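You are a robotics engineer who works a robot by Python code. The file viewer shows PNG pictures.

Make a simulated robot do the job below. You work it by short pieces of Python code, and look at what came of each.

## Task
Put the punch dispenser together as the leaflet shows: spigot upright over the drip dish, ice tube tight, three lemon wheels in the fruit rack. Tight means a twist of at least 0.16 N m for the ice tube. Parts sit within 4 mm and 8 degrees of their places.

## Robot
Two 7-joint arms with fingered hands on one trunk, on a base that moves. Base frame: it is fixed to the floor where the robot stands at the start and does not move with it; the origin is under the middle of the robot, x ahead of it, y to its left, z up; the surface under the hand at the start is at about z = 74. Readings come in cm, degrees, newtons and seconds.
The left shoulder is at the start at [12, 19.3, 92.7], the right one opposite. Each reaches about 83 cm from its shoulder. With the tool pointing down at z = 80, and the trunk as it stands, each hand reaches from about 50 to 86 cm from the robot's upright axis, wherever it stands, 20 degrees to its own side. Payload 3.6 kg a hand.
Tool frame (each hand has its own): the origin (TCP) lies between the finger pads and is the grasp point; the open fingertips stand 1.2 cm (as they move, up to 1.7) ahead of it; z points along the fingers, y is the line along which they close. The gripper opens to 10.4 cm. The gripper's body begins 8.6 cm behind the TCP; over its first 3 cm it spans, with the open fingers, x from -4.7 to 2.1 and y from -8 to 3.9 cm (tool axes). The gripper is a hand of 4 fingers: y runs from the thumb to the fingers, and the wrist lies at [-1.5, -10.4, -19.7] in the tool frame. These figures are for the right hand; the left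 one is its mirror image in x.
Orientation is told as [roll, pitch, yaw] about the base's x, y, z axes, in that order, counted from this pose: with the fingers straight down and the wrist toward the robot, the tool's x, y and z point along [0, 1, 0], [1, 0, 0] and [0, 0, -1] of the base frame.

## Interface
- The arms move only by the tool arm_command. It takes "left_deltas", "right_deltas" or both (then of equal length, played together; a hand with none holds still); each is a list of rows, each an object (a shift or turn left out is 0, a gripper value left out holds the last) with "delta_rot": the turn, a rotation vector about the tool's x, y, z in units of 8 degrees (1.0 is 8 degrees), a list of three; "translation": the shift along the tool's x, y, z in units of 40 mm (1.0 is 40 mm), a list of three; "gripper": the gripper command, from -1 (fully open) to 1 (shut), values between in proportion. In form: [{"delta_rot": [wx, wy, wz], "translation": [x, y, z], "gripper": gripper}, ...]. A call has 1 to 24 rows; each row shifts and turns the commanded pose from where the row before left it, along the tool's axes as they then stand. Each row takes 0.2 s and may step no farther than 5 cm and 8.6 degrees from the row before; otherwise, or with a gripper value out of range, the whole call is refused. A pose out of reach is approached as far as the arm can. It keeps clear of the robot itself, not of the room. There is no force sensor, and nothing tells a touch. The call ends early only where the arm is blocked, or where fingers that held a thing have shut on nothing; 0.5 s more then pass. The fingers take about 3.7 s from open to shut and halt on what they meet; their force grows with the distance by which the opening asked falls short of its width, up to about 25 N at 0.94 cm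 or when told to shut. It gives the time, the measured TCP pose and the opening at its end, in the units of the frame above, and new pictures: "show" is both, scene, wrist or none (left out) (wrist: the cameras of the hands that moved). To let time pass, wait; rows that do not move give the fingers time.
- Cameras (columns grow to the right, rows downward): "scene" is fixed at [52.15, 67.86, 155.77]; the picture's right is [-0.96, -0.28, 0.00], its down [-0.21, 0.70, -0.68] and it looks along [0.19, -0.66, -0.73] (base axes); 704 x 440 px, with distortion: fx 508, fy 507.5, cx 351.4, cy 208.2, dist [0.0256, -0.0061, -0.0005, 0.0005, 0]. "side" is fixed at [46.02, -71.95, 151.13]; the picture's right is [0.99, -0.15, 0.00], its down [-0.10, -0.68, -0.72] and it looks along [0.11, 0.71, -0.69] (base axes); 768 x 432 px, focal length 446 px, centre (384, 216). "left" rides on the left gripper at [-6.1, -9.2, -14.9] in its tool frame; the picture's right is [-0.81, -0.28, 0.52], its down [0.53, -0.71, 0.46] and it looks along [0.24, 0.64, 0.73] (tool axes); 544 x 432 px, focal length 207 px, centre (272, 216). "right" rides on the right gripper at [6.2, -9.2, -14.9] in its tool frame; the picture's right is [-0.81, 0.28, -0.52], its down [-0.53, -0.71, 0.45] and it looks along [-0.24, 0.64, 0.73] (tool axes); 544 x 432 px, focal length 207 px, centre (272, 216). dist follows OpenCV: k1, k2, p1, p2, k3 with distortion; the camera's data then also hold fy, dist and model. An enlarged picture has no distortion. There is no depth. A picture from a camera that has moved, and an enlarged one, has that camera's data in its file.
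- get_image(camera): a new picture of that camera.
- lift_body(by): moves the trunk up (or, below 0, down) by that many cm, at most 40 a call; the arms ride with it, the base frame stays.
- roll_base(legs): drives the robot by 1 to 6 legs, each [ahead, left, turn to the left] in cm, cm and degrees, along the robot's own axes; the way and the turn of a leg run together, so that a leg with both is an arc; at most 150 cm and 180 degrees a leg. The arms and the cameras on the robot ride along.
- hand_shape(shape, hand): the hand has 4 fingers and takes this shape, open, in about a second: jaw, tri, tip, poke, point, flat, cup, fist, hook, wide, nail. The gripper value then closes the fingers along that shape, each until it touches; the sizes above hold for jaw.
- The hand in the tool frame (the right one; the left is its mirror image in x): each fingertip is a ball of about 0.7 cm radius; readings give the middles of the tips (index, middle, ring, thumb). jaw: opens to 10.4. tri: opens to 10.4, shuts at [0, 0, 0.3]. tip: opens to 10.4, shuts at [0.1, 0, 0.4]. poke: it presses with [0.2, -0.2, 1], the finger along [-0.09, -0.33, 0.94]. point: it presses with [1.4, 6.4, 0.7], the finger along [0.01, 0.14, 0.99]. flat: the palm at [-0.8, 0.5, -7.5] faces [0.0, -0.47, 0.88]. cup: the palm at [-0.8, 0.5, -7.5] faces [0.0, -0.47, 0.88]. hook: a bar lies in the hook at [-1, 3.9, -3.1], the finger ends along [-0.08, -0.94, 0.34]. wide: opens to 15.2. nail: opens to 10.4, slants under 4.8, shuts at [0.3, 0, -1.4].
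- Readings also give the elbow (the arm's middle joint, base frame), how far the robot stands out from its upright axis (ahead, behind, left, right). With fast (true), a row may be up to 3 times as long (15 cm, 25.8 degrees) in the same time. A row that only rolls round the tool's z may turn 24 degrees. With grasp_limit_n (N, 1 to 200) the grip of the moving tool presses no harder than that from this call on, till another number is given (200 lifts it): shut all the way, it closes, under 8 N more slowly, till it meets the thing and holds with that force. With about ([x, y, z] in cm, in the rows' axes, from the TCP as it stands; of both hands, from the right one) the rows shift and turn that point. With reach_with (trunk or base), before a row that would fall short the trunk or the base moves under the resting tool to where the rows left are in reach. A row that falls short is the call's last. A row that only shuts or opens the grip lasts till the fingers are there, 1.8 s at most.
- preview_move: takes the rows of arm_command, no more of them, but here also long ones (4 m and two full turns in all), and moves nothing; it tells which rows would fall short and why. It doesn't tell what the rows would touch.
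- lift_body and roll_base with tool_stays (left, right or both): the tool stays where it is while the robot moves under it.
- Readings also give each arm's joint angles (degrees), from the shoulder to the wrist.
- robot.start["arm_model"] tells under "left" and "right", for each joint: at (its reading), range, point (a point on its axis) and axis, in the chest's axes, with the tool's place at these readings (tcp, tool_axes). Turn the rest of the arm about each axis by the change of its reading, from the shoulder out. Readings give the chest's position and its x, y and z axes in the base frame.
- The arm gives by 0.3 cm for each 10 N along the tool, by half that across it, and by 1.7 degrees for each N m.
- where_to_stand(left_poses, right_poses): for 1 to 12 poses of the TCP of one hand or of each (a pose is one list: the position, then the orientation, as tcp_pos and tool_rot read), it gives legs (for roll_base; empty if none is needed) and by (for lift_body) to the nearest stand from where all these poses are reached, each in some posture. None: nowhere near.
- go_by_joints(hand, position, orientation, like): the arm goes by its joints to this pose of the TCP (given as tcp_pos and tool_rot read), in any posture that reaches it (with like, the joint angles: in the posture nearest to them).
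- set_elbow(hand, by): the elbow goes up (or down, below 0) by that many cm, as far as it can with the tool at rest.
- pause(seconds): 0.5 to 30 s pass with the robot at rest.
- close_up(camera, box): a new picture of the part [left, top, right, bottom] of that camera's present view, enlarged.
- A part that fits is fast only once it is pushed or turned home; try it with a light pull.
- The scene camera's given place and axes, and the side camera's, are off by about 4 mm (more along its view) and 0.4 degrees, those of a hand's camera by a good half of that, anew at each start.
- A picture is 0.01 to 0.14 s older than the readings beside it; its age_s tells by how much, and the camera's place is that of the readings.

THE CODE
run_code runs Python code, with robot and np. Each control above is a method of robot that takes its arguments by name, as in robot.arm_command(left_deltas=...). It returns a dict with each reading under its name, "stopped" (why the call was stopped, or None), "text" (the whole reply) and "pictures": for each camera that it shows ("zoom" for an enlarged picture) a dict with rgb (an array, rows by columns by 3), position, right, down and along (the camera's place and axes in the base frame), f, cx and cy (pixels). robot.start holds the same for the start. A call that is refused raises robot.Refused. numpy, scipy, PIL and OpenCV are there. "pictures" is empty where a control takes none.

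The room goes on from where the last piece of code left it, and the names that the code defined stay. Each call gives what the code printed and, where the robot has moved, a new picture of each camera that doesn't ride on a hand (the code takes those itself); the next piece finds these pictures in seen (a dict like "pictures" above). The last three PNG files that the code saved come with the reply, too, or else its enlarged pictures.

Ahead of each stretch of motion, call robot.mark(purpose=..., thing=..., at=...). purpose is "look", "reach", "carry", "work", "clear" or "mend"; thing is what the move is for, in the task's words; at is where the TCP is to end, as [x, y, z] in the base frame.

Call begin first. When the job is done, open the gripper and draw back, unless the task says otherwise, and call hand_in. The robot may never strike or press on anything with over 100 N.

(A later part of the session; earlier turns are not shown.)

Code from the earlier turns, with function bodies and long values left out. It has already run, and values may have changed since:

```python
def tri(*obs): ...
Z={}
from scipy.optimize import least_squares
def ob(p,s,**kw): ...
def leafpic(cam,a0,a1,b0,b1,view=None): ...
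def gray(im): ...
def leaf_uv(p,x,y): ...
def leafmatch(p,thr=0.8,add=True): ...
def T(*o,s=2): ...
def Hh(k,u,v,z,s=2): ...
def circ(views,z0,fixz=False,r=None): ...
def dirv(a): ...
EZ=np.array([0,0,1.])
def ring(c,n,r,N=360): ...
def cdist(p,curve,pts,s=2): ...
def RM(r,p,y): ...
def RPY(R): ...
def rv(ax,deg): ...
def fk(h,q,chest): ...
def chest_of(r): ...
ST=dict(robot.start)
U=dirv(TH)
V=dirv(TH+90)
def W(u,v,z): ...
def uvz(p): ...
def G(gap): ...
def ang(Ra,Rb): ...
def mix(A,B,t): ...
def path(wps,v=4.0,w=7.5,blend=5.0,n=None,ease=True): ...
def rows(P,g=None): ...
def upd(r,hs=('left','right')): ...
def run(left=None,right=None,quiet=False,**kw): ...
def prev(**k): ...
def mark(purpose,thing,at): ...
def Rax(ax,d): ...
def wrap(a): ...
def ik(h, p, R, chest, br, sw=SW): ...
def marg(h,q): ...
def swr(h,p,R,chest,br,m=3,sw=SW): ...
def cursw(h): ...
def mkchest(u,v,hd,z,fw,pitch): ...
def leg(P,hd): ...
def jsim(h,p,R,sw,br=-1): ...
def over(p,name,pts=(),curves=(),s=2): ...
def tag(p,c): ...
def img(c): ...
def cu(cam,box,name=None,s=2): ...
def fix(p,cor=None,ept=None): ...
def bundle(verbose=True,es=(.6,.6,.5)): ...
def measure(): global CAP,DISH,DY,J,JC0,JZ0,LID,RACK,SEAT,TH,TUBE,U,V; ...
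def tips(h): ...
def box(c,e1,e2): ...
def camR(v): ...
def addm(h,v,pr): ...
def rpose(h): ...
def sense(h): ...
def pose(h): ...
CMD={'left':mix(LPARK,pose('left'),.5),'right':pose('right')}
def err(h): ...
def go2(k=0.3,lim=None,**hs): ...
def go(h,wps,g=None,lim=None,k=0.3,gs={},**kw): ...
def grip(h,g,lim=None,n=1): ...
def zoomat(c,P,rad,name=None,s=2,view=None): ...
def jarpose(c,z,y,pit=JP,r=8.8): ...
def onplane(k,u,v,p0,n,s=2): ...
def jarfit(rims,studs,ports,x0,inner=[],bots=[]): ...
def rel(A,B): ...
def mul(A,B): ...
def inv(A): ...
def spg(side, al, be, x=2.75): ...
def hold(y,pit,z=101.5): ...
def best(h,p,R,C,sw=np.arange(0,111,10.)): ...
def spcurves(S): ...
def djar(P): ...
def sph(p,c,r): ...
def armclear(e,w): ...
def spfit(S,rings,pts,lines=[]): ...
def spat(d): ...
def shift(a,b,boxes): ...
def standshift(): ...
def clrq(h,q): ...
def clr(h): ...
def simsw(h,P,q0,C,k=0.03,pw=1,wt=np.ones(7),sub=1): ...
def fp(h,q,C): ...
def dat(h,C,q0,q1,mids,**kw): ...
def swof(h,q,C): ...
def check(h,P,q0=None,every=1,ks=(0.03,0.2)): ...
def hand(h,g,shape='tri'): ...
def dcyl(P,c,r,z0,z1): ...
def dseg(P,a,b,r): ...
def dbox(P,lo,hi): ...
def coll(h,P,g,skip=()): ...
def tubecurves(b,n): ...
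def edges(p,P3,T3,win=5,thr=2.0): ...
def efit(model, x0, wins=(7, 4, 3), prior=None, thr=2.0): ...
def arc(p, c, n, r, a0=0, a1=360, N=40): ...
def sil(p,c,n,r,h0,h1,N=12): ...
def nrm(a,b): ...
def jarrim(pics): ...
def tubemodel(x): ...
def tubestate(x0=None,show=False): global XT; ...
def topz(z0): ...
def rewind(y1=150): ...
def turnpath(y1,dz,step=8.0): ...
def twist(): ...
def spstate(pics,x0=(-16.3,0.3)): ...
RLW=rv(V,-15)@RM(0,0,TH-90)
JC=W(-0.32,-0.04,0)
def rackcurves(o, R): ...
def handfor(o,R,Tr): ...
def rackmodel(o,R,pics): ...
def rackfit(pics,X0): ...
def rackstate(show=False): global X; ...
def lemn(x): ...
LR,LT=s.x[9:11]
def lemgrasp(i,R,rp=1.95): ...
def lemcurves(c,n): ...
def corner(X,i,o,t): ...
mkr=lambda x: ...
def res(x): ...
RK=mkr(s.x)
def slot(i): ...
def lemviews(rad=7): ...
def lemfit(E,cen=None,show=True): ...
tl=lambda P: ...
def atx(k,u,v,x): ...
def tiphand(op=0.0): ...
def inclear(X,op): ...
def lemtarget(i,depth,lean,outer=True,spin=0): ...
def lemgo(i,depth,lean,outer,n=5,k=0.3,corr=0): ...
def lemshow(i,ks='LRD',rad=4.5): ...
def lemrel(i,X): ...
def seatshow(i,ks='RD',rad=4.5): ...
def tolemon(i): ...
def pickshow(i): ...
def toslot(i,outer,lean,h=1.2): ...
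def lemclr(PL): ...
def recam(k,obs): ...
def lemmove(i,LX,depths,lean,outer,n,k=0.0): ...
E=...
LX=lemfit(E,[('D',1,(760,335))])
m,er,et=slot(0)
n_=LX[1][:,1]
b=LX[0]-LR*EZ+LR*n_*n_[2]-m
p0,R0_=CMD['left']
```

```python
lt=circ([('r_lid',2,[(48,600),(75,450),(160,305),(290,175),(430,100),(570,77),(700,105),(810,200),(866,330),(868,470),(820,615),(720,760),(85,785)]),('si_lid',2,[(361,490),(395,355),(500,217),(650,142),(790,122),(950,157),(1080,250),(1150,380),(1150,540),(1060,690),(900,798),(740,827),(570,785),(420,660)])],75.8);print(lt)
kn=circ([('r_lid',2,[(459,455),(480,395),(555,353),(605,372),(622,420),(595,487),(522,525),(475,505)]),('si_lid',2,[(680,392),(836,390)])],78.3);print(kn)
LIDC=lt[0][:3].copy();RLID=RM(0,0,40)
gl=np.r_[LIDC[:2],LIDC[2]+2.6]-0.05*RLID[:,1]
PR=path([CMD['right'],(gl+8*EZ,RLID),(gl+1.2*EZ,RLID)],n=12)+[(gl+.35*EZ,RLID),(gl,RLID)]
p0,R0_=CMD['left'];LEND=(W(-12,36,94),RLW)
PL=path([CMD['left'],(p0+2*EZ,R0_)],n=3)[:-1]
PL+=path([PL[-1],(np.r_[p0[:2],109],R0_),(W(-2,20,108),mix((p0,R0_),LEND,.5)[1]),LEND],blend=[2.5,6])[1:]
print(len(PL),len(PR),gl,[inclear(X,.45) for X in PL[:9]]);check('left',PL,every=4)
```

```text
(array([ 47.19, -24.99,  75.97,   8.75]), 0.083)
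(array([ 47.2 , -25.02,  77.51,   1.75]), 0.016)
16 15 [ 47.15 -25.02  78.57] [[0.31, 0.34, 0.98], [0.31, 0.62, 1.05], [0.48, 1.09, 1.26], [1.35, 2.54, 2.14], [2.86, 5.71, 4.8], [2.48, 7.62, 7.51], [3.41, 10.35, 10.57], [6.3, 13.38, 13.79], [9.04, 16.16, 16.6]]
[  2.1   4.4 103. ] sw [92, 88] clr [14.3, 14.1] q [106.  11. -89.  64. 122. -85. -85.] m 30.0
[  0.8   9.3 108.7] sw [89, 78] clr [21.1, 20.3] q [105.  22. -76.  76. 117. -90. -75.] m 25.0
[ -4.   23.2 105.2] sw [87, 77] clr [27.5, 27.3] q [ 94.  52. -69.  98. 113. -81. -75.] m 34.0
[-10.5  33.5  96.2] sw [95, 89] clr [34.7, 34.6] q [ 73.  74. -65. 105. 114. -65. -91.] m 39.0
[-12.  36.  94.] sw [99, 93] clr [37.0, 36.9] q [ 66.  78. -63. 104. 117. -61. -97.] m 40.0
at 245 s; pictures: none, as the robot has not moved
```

```python
gl=np.array([47.25,-25.0,78.45])-0.05*RLID[:,1]
PR=path([CMD['right'],(gl+8*EZ,RLID),(gl+1.2*EZ,RLID)],n=13)+[(gl+.35*EZ,RLID),(gl,RLID)]
mark('reach','lid',gl)
go2(left=dict(P=PL,gs={5:-1}),right=dict(P=PR))
Z['r_lid2']=zoomat('right',gl-1*EZ,6);Z['si_lid2']=zoomat('scene',gl-1*EZ,5)
for k,n in(('r_lid2','a.png'),('si_lid2','b.png')): over(Z[k],n,list(tips('right')),[ring(np.array([47.25,-25.0,78.1]),EZ,1.68)])
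Z['S']=zoomat('scene',JC+100*EZ,7.5);over(Z['S'],'c.png',[],rackcurves(*RK)[3:]+sum([lemcurves(slot(i)[0]+(LR-1.94)*EZ,slot(i)[1]) for i in(0,1,2)],[]))
```

```text
["left joints allow a turn about the tool's z of: [140.0, -50.0]", "right joints allow a turn about the tool's z of: [0.0, 0.0]"]
left [69.29 44.33 94.12] uvz [-12.06  36.22  94.12] [  14.9    -0.02 -108.91] gap 9.12 err [0.01 0.23 0.12] [ 0.02  0.1  -0.22] 
  q [96.0, 78.6, -97.4, 103.3, 123.5, -55.2, -100.8] elb [-42.79  50.09 123.22] rows 15 t 250.2
right [ 47.15 -25.08  78.49] uvz [-10.79 -36.63  78.49] [-0.2   0.14 40.27] gap 5.14 err [-0.07 -0.05  0.04] [-0.24 -0.02  0.27] 
  q [169.2, 146.6, -146.7, 96.3, 77.9, -74.6, -76.2] elb [-42.76 -38.96 102.4 ] rows 15 t 250.2
at 252 s; pictures: scene, side, a.png, b.png, c.png
```

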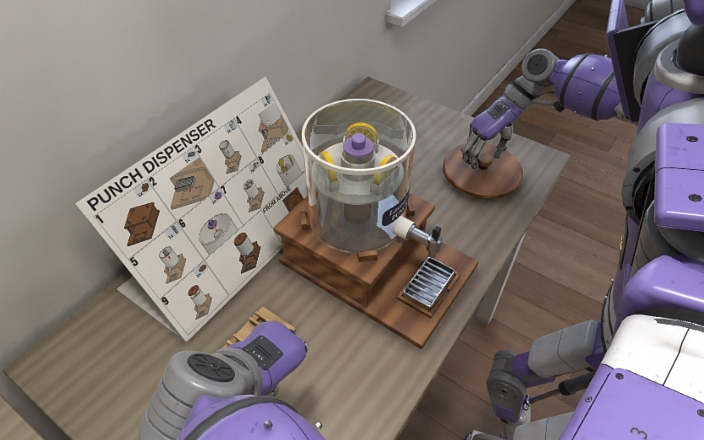

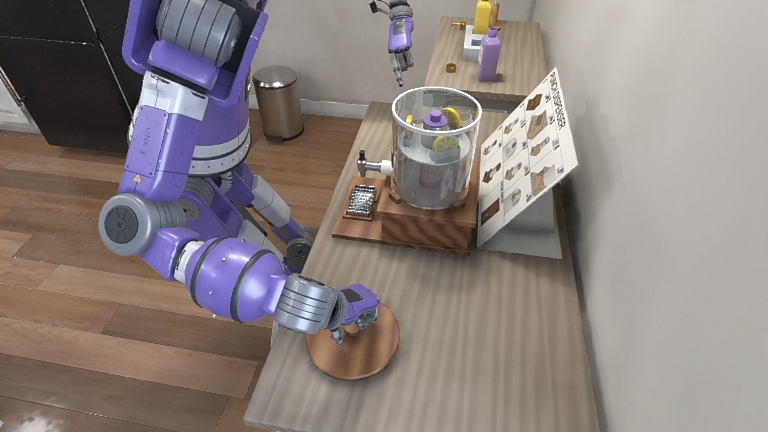

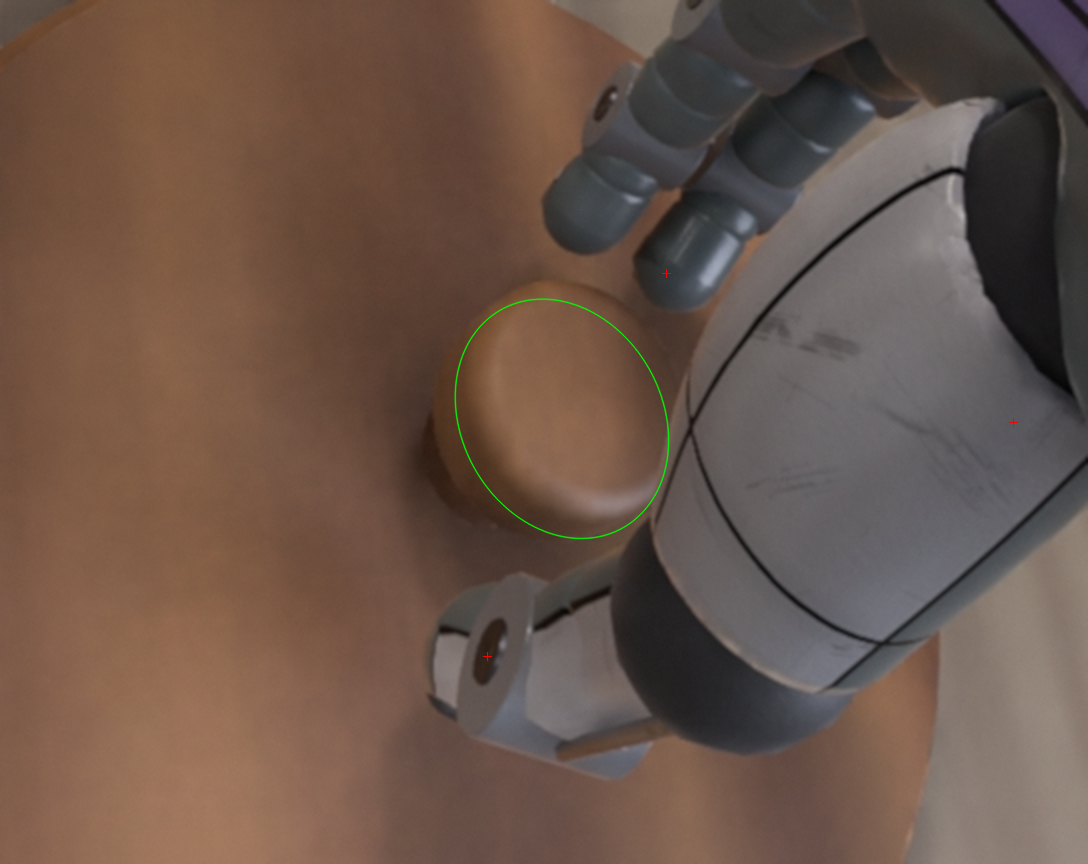

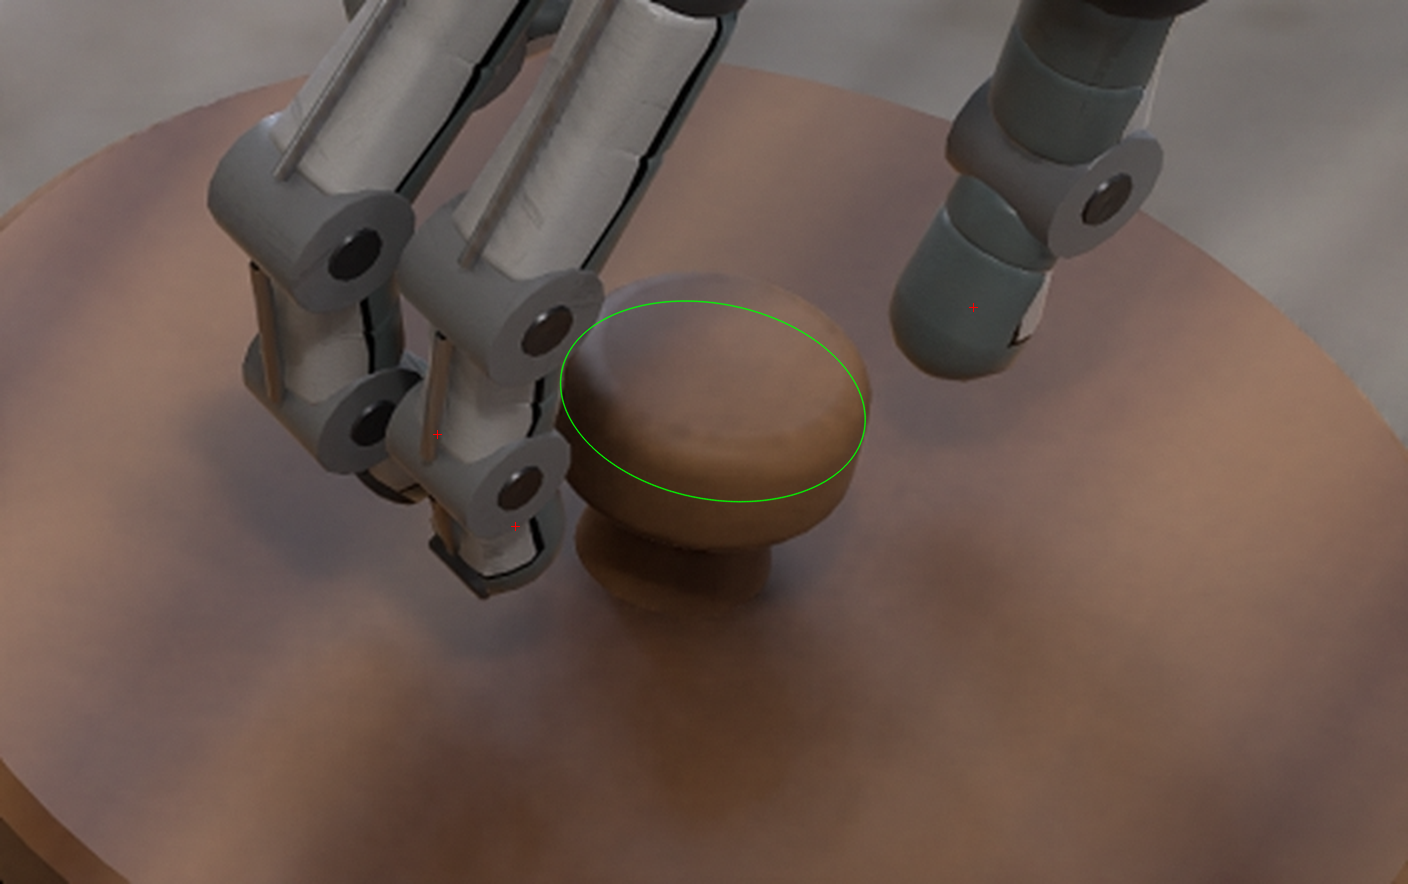

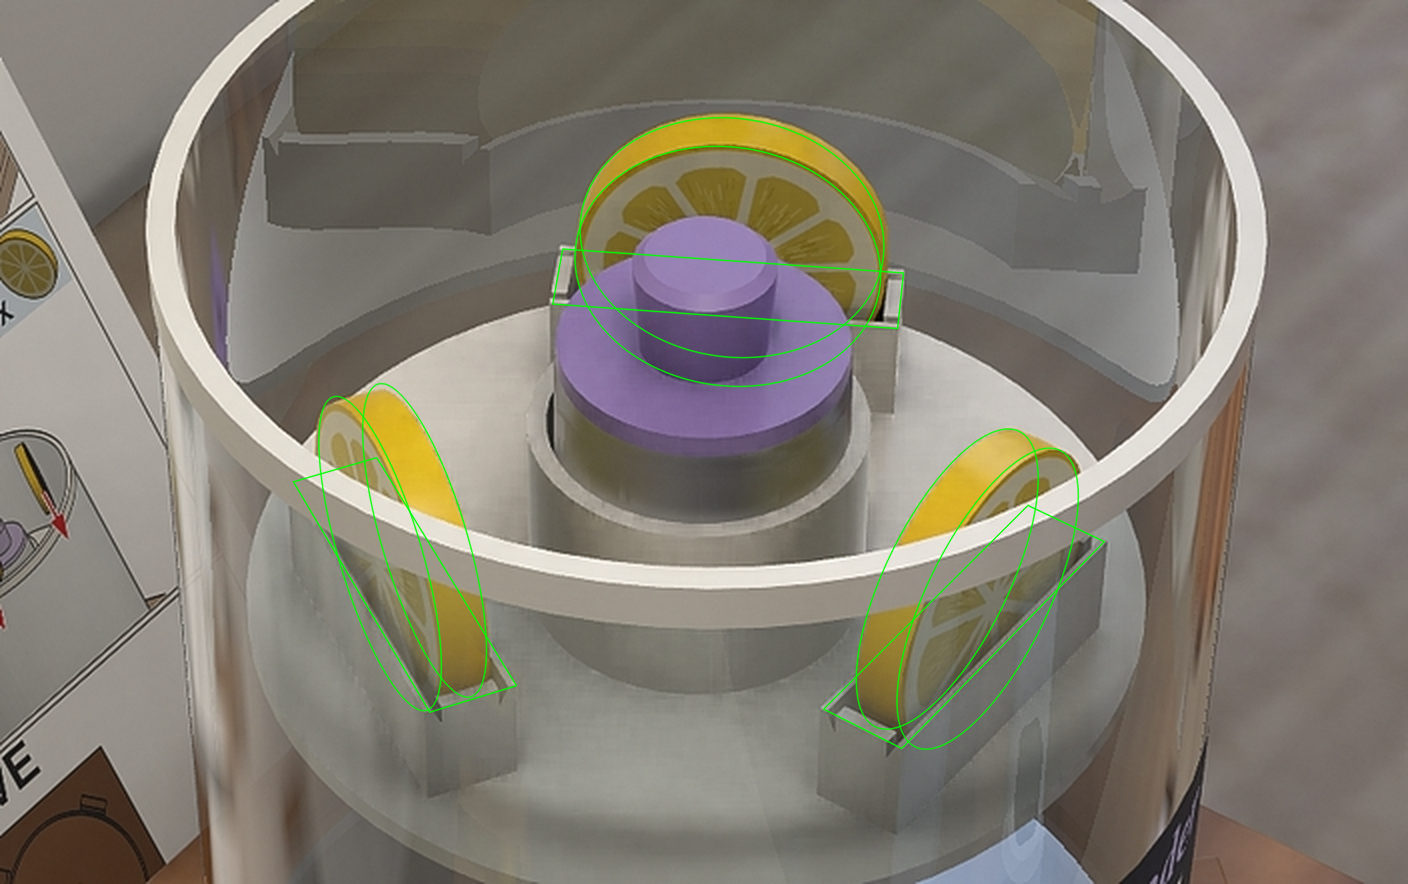

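```python
grip('right',1,lim=15)
p0=CMD['right'][0]
PR=path([CMD['right'],(p0+2.5*EZ,RLID)],n=4)[:-1]
hv=np.r_[JC[:2],110.1]
PR+=path([PR[-1],(p0+9*EZ,RLID),(W(-6,-31,98),RLID),(W(-2.5,-22.5,112),RLID),(hv+2.2*EZ,RLID),(hv,RLID)],v=3.5,blend=[4,6,4,2])[1:]
print(len(PR),[round(float(djar(ring(p-4.4*EZ,EZ,9.1)).min()),1) for p,R in PR])
prev(right=PR[2::2]+[PR[-1]])
Z['r_lid3']=zoomat('right',gl-1*EZ,6,'a.png');Z['sc_lid3']=zoomat('scene',gl-2*EZ,8,'b.png')
```

```text
["right joints allow a turn about the tool's z of: [0.0, 0.0]"]
gap 2.47 [[0.87, 1.98, 0.39], [-0.93, 1.81, 0.43], [-2.48, -0.68, -6.14], [-0.02, -2.08, 0.28]] err [-0.04 -0.02  0.05] [-0.12 -0.05  0.19] t 255.9
23 [19.8, 19.8, 19.8, 19.8, 19.8, 19.7, 18.8, 17.2, 15.4, 13.7, 11.8, 10.0, 8.2, 6.3, 4.2, 2.7, 2.7, 2.7, 2.8, 2.8, 2.9, 1.8, 0.7]
every row is in reach
right fingertips at the last pose, as now bent (base frame): [[69.9, 8.0, 109.7], [70.9, 6.5, 109.7], [70.1, 3.7, 116.4], [67.3, 4.7, 109.8]]
at 257 s; pictures: scene, side, a.png, b.png
```

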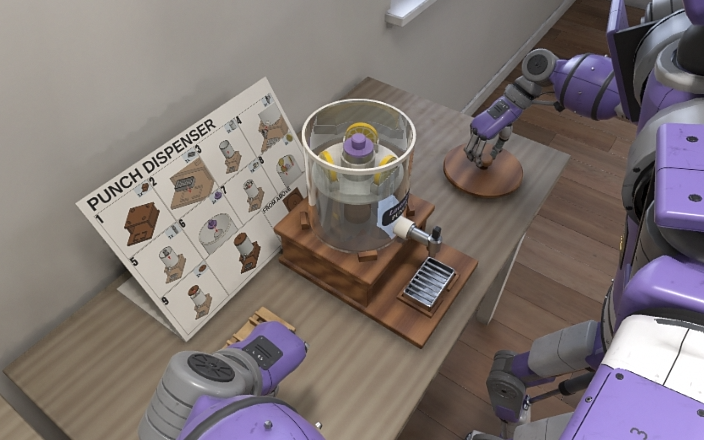

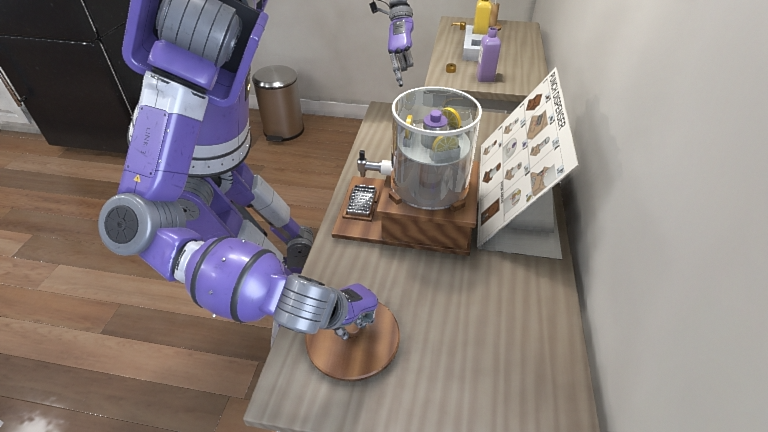

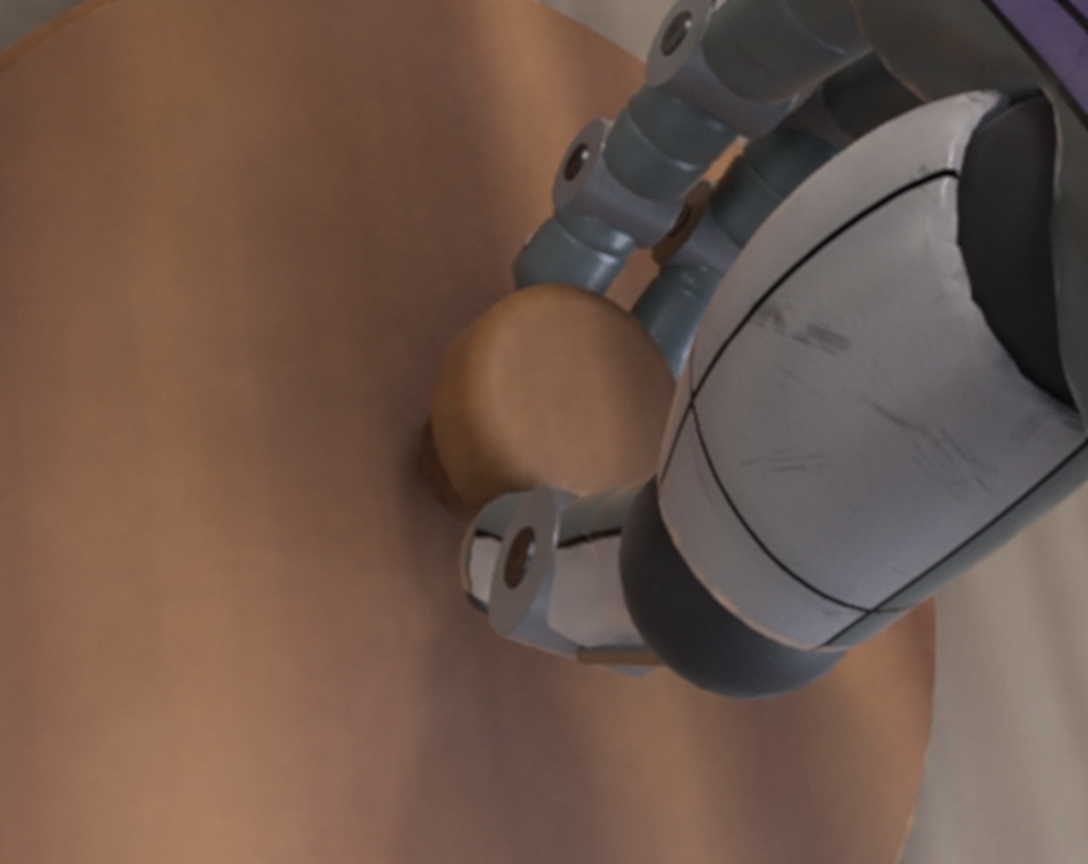

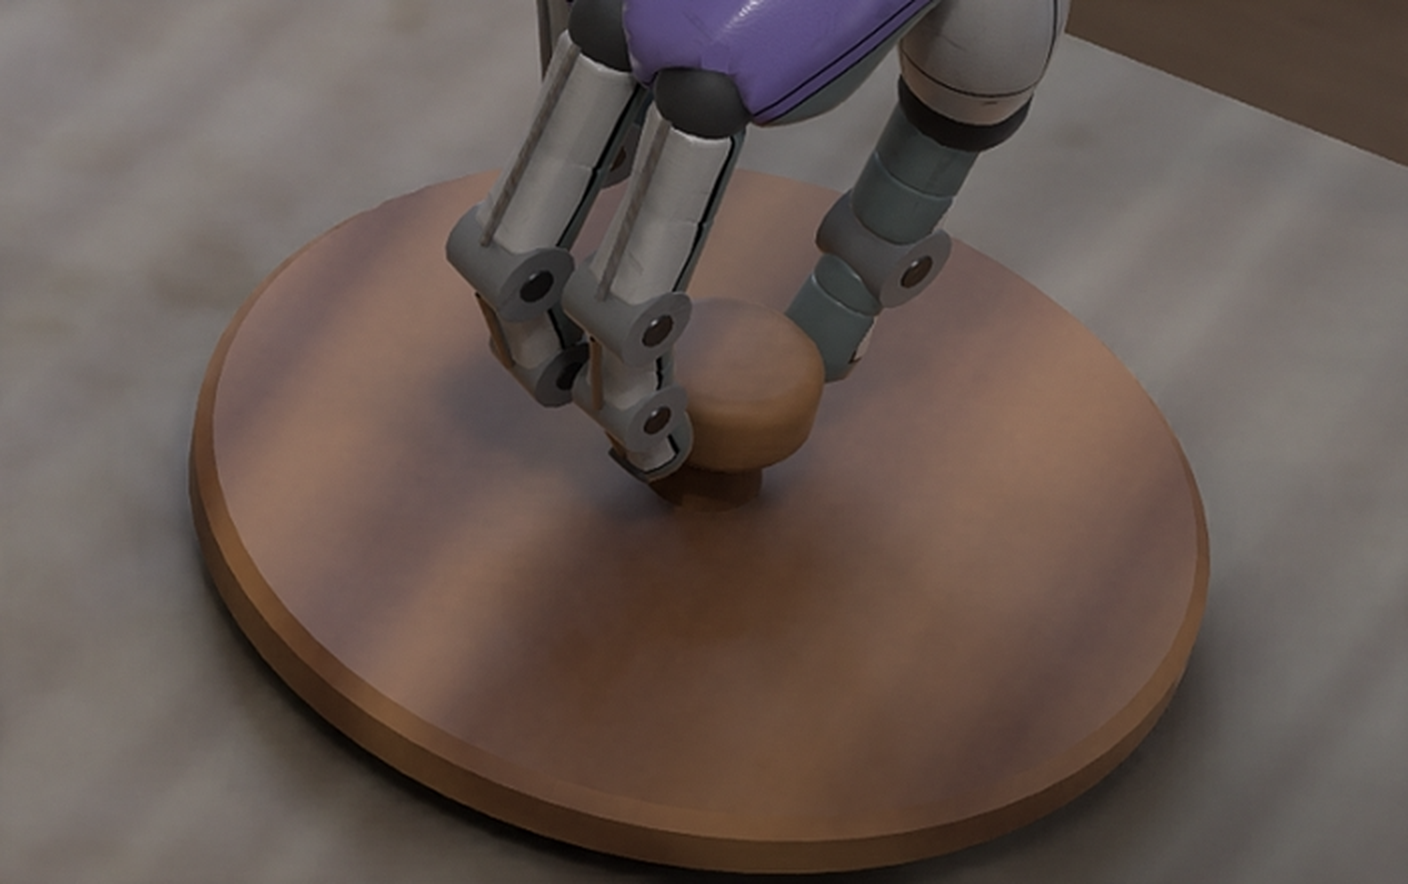

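```python
TLid=rel(pose('right'),(np.array([47.22,-25.02,75.9]),np.eye(3)))
mark('carry','lid',np.r_[JC[:2],108.8])
go2(right=dict(P=PR));print(ST['right_fingertips'])
P_=JC+106*EZ
Z['a']=zoomat('left',P_,11.5,'a.png');Z['c']=zoomat('scene',P_,8,'b.png');Z['d']=zoomat('side',P_,8,'c.png');Z['b']=zoomat('right',P_,11)
```

```text
["right joints allow a turn about the tool's z of: [170.0, -190.0]"]
right [ 68.84   6.12 110.15] uvz [ -0.24  -0.11 110.15] [ 0.01  0.16 40.16] gap 2.31 err [ 0.05 -0.1   0.05] [-0.1   0.12  0.16] 
  q [137.5, 52.2, -115.4, 123.4, 87.0, -45.0, 27.7] elb [-12.97 -36.8  134.73] rows 22 t 261.8
[[0.89, 1.88, 0.39], [-0.93, 1.81, 0.43], [-2.52, -0.38, -6.6], [-0.06, -2.11, 0.21]]
at 264 s; pictures: scene, side, a.png, b.png, c.png
```

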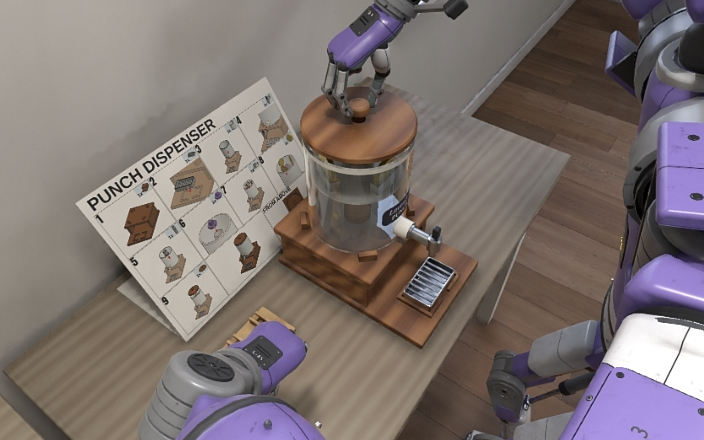

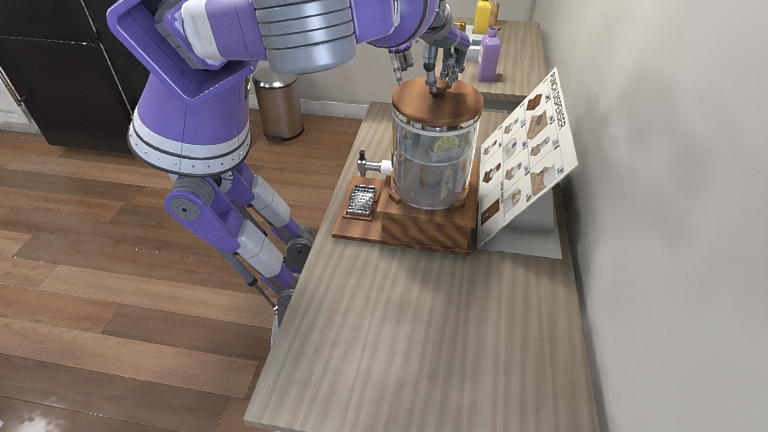

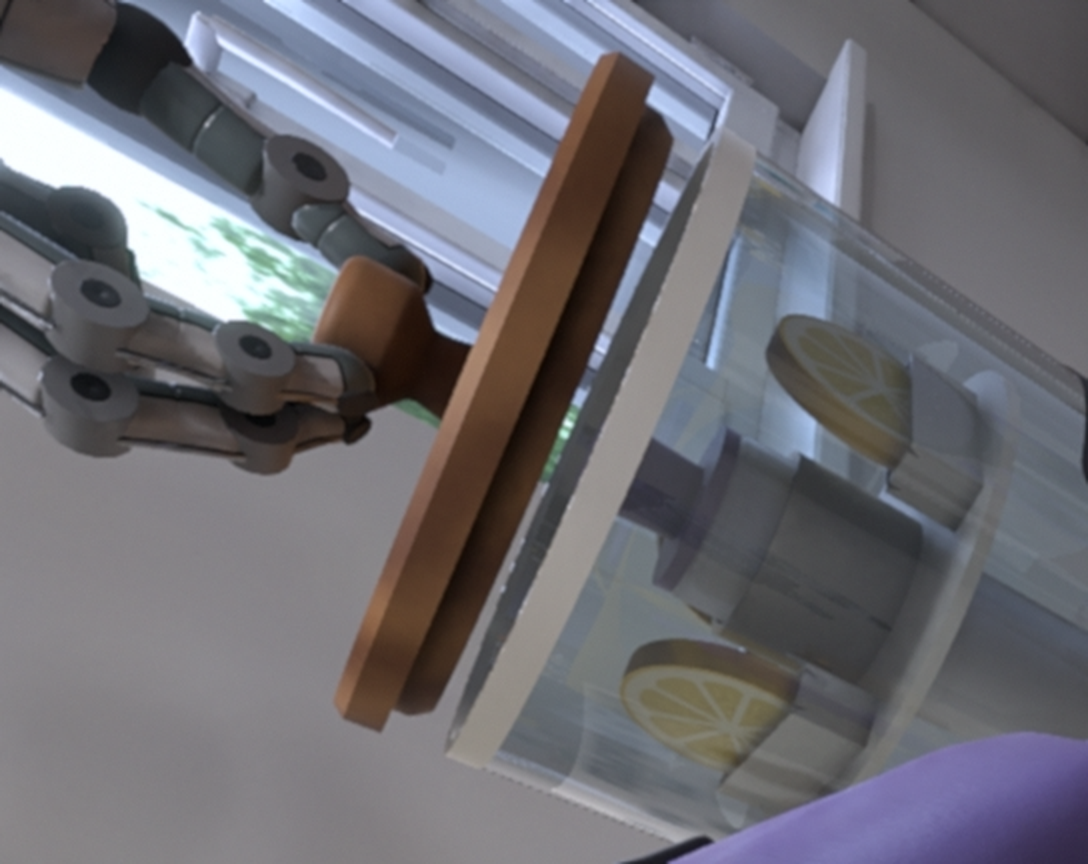

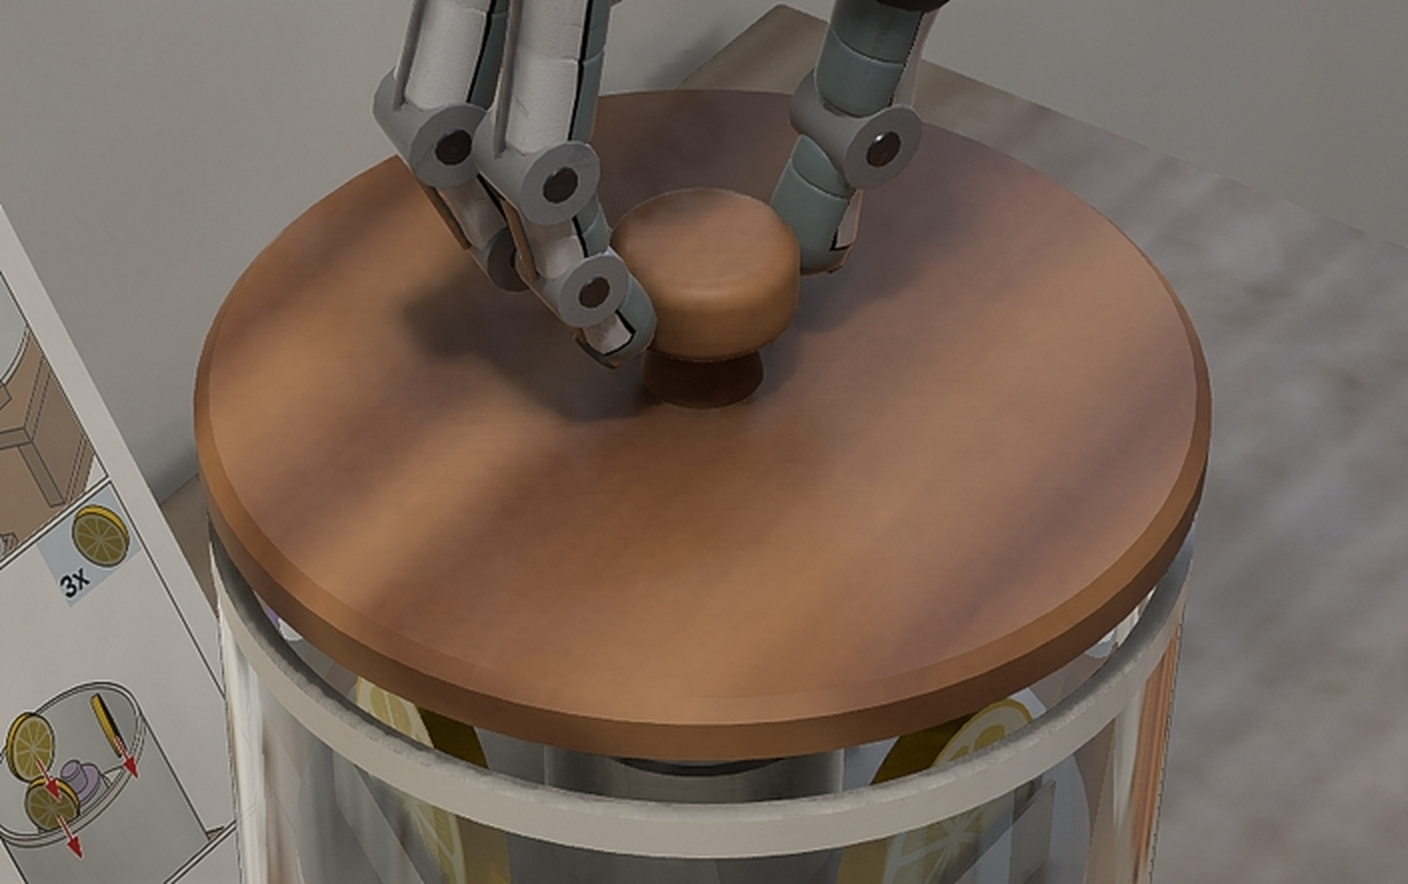

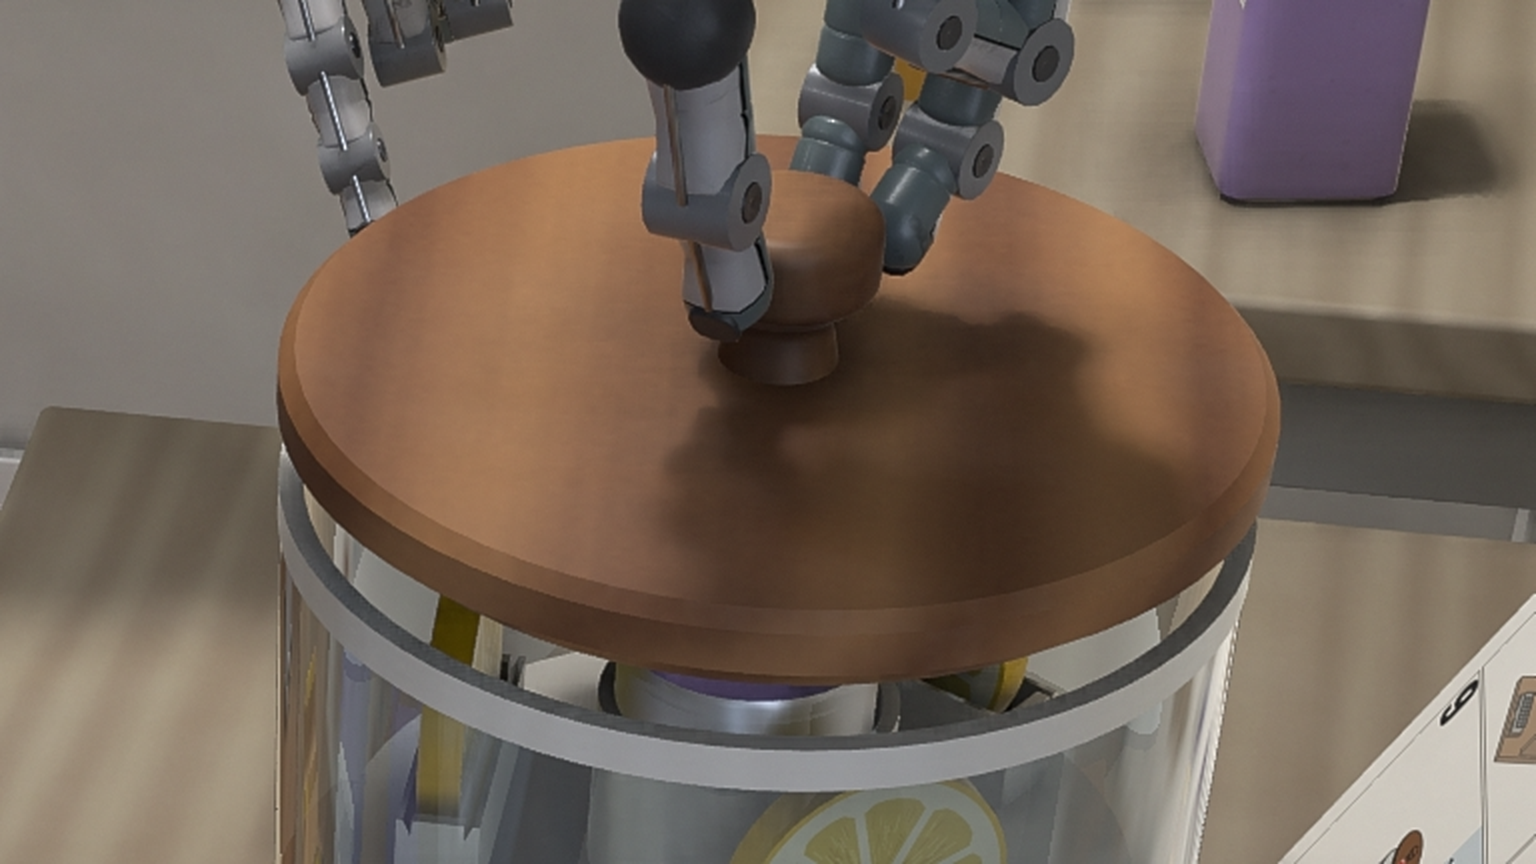

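```python
EL={'c':[(208,400),(235,505),(330,605),(500,675),(700,697),(900,675),(1070,605),(1170,505),(1197,400),(640,91),(720,90),(780,95)],
'd':[(294,360),(320,440),(420,525),(600,588),(800,609),(1000,594),(1150,545),(1240,480),(1267,405),(600,142),(780,135)]}
def lidfit(EL,z0):
    def res(x):
        n=EZ+np.radians(x[3])*U+np.radians(x[4])*V;n/=np.linalg.norm(n)
        return np.r_[np.concatenate([cdist(Z[k],ring(W(*x[:3]),n,x[5],6000),P) for k,P in EL.items()]),x[3:5]*1.0]
    s=least_squares(res,[-.3,-.05,z0,0.1,0.1,8.78],diff_step=None,loss='soft_l1');print(s.x,abs(s.fun).mean());return s.x
xl=lidfit(EL,107.55);print('by hand',uvz(mul(pose('right'),TLid)[0]),uvz(JC))
print(circ([('c',2,[(641,372),(660,398),(703,408),(745,398),(763,372)]),('d',2,[(718,352),(735,375),(780,385),(822,377),(839,356)])],107.55))
over(Z['a'],'a.png',[],[ring(W(*xl[:3]),EZ,8.78),ring(W(*xl[:3])-1.1*EZ,EZ,9.05),ring(W(*xl[:3])-1.8*EZ,EZ,8.1),ring(JC+105*EZ,EZ,9.05)])
over(Z['b'],'b.png',[],[ring(W(*xl[:3]),EZ,8.78),ring(JC+105*EZ,EZ,9.05),ring(JC+105*EZ,EZ,8.54)])
```

```text
[ -0.28  -0.01 107.55  -0.12   0.22   8.84] 2.4138101341299634
by hand [ -0.2   -0.04 107.54] [-0.32 -0.04  0.  ]
(array([ 68.83,   6.19, 107.57,   1.09]), 0.027)
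at 264 s; pictures: a.png, b.png
```

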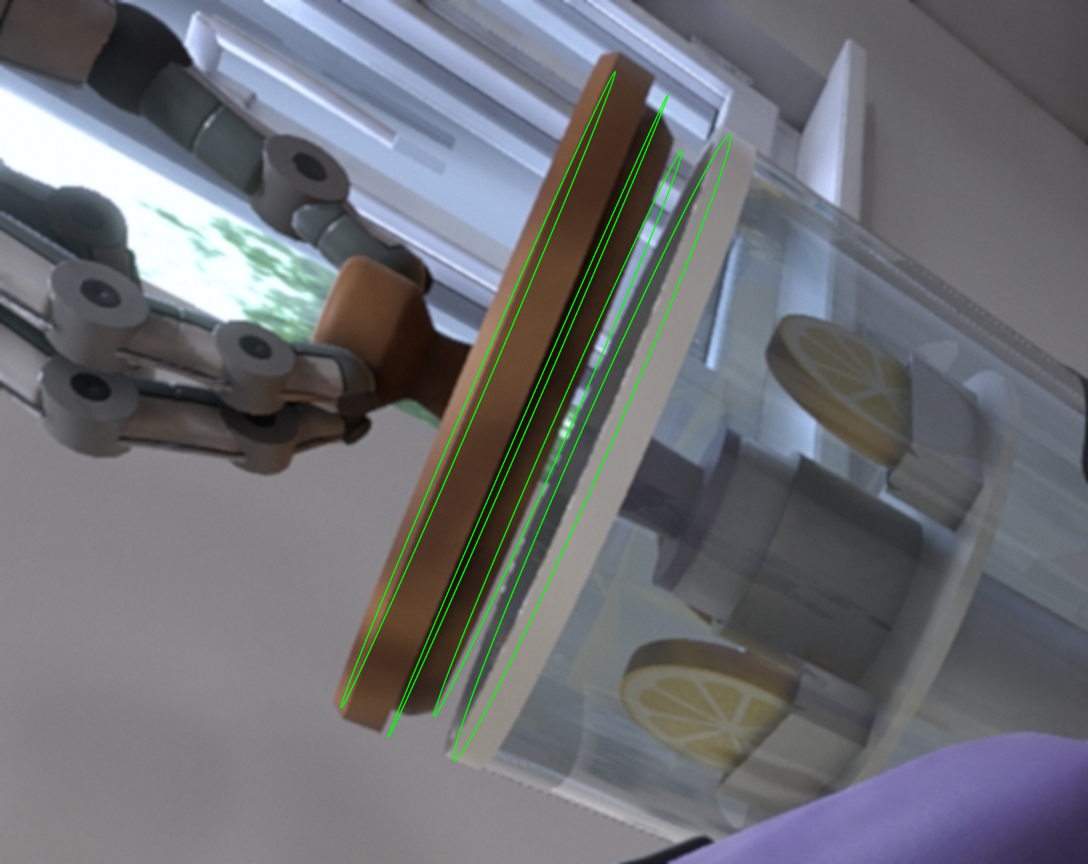

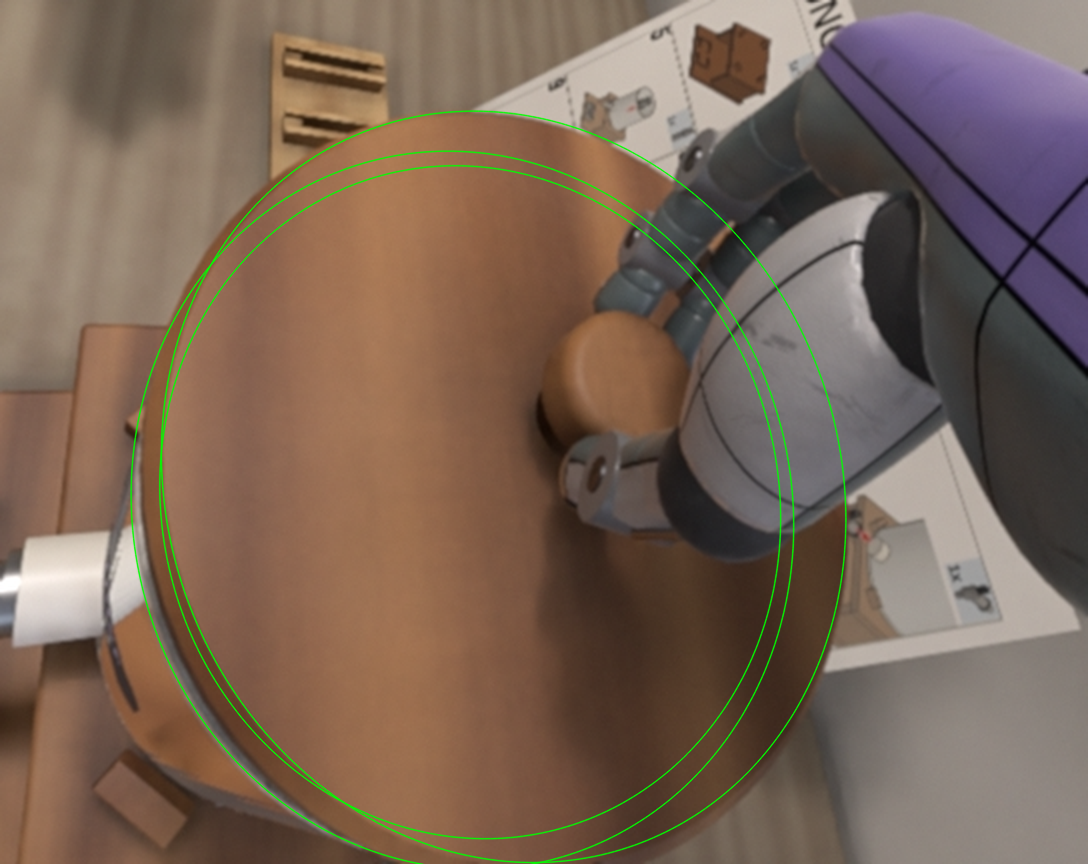

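```python
p0=CMD['right'][0]
go('right',[(p0-0.04*U-1.85*EZ,RLID)],n=7,k=0)
Z['a']=zoomat('left',P_,11.5,'a.png');Z['c']=zoomat('scene',P_,8,'b.png');Z['d']=zoomat('side',P_,8,'c.png');print(ST['right_fingertips'])
```

```text
["right joints allow a turn about the tool's z of: [170.0, -190.0]"]
right [ 68.8    6.18 108.61] uvz [ -0.29  -0.08 108.61] [ 0.12 -0.16 40.15] gap 2.28 err [ 0.04 -0.03  0.35] [ 0.19 -0.04  0.15] 
  q [135.4, 52.2, -116.1, 123.9, 83.4, -43.6, 29.4] elb [-12.9  -37.23 133.96] rows 7 t 267.7
[[0.76, 1.83, 0.41], [-0.85, 1.72, 0.42], [-2.52, -0.38, -6.6], [-0.01, -2.12, 0.32]]
at 269 s; pictures: scene, side, a.png, b.png, c.png
```

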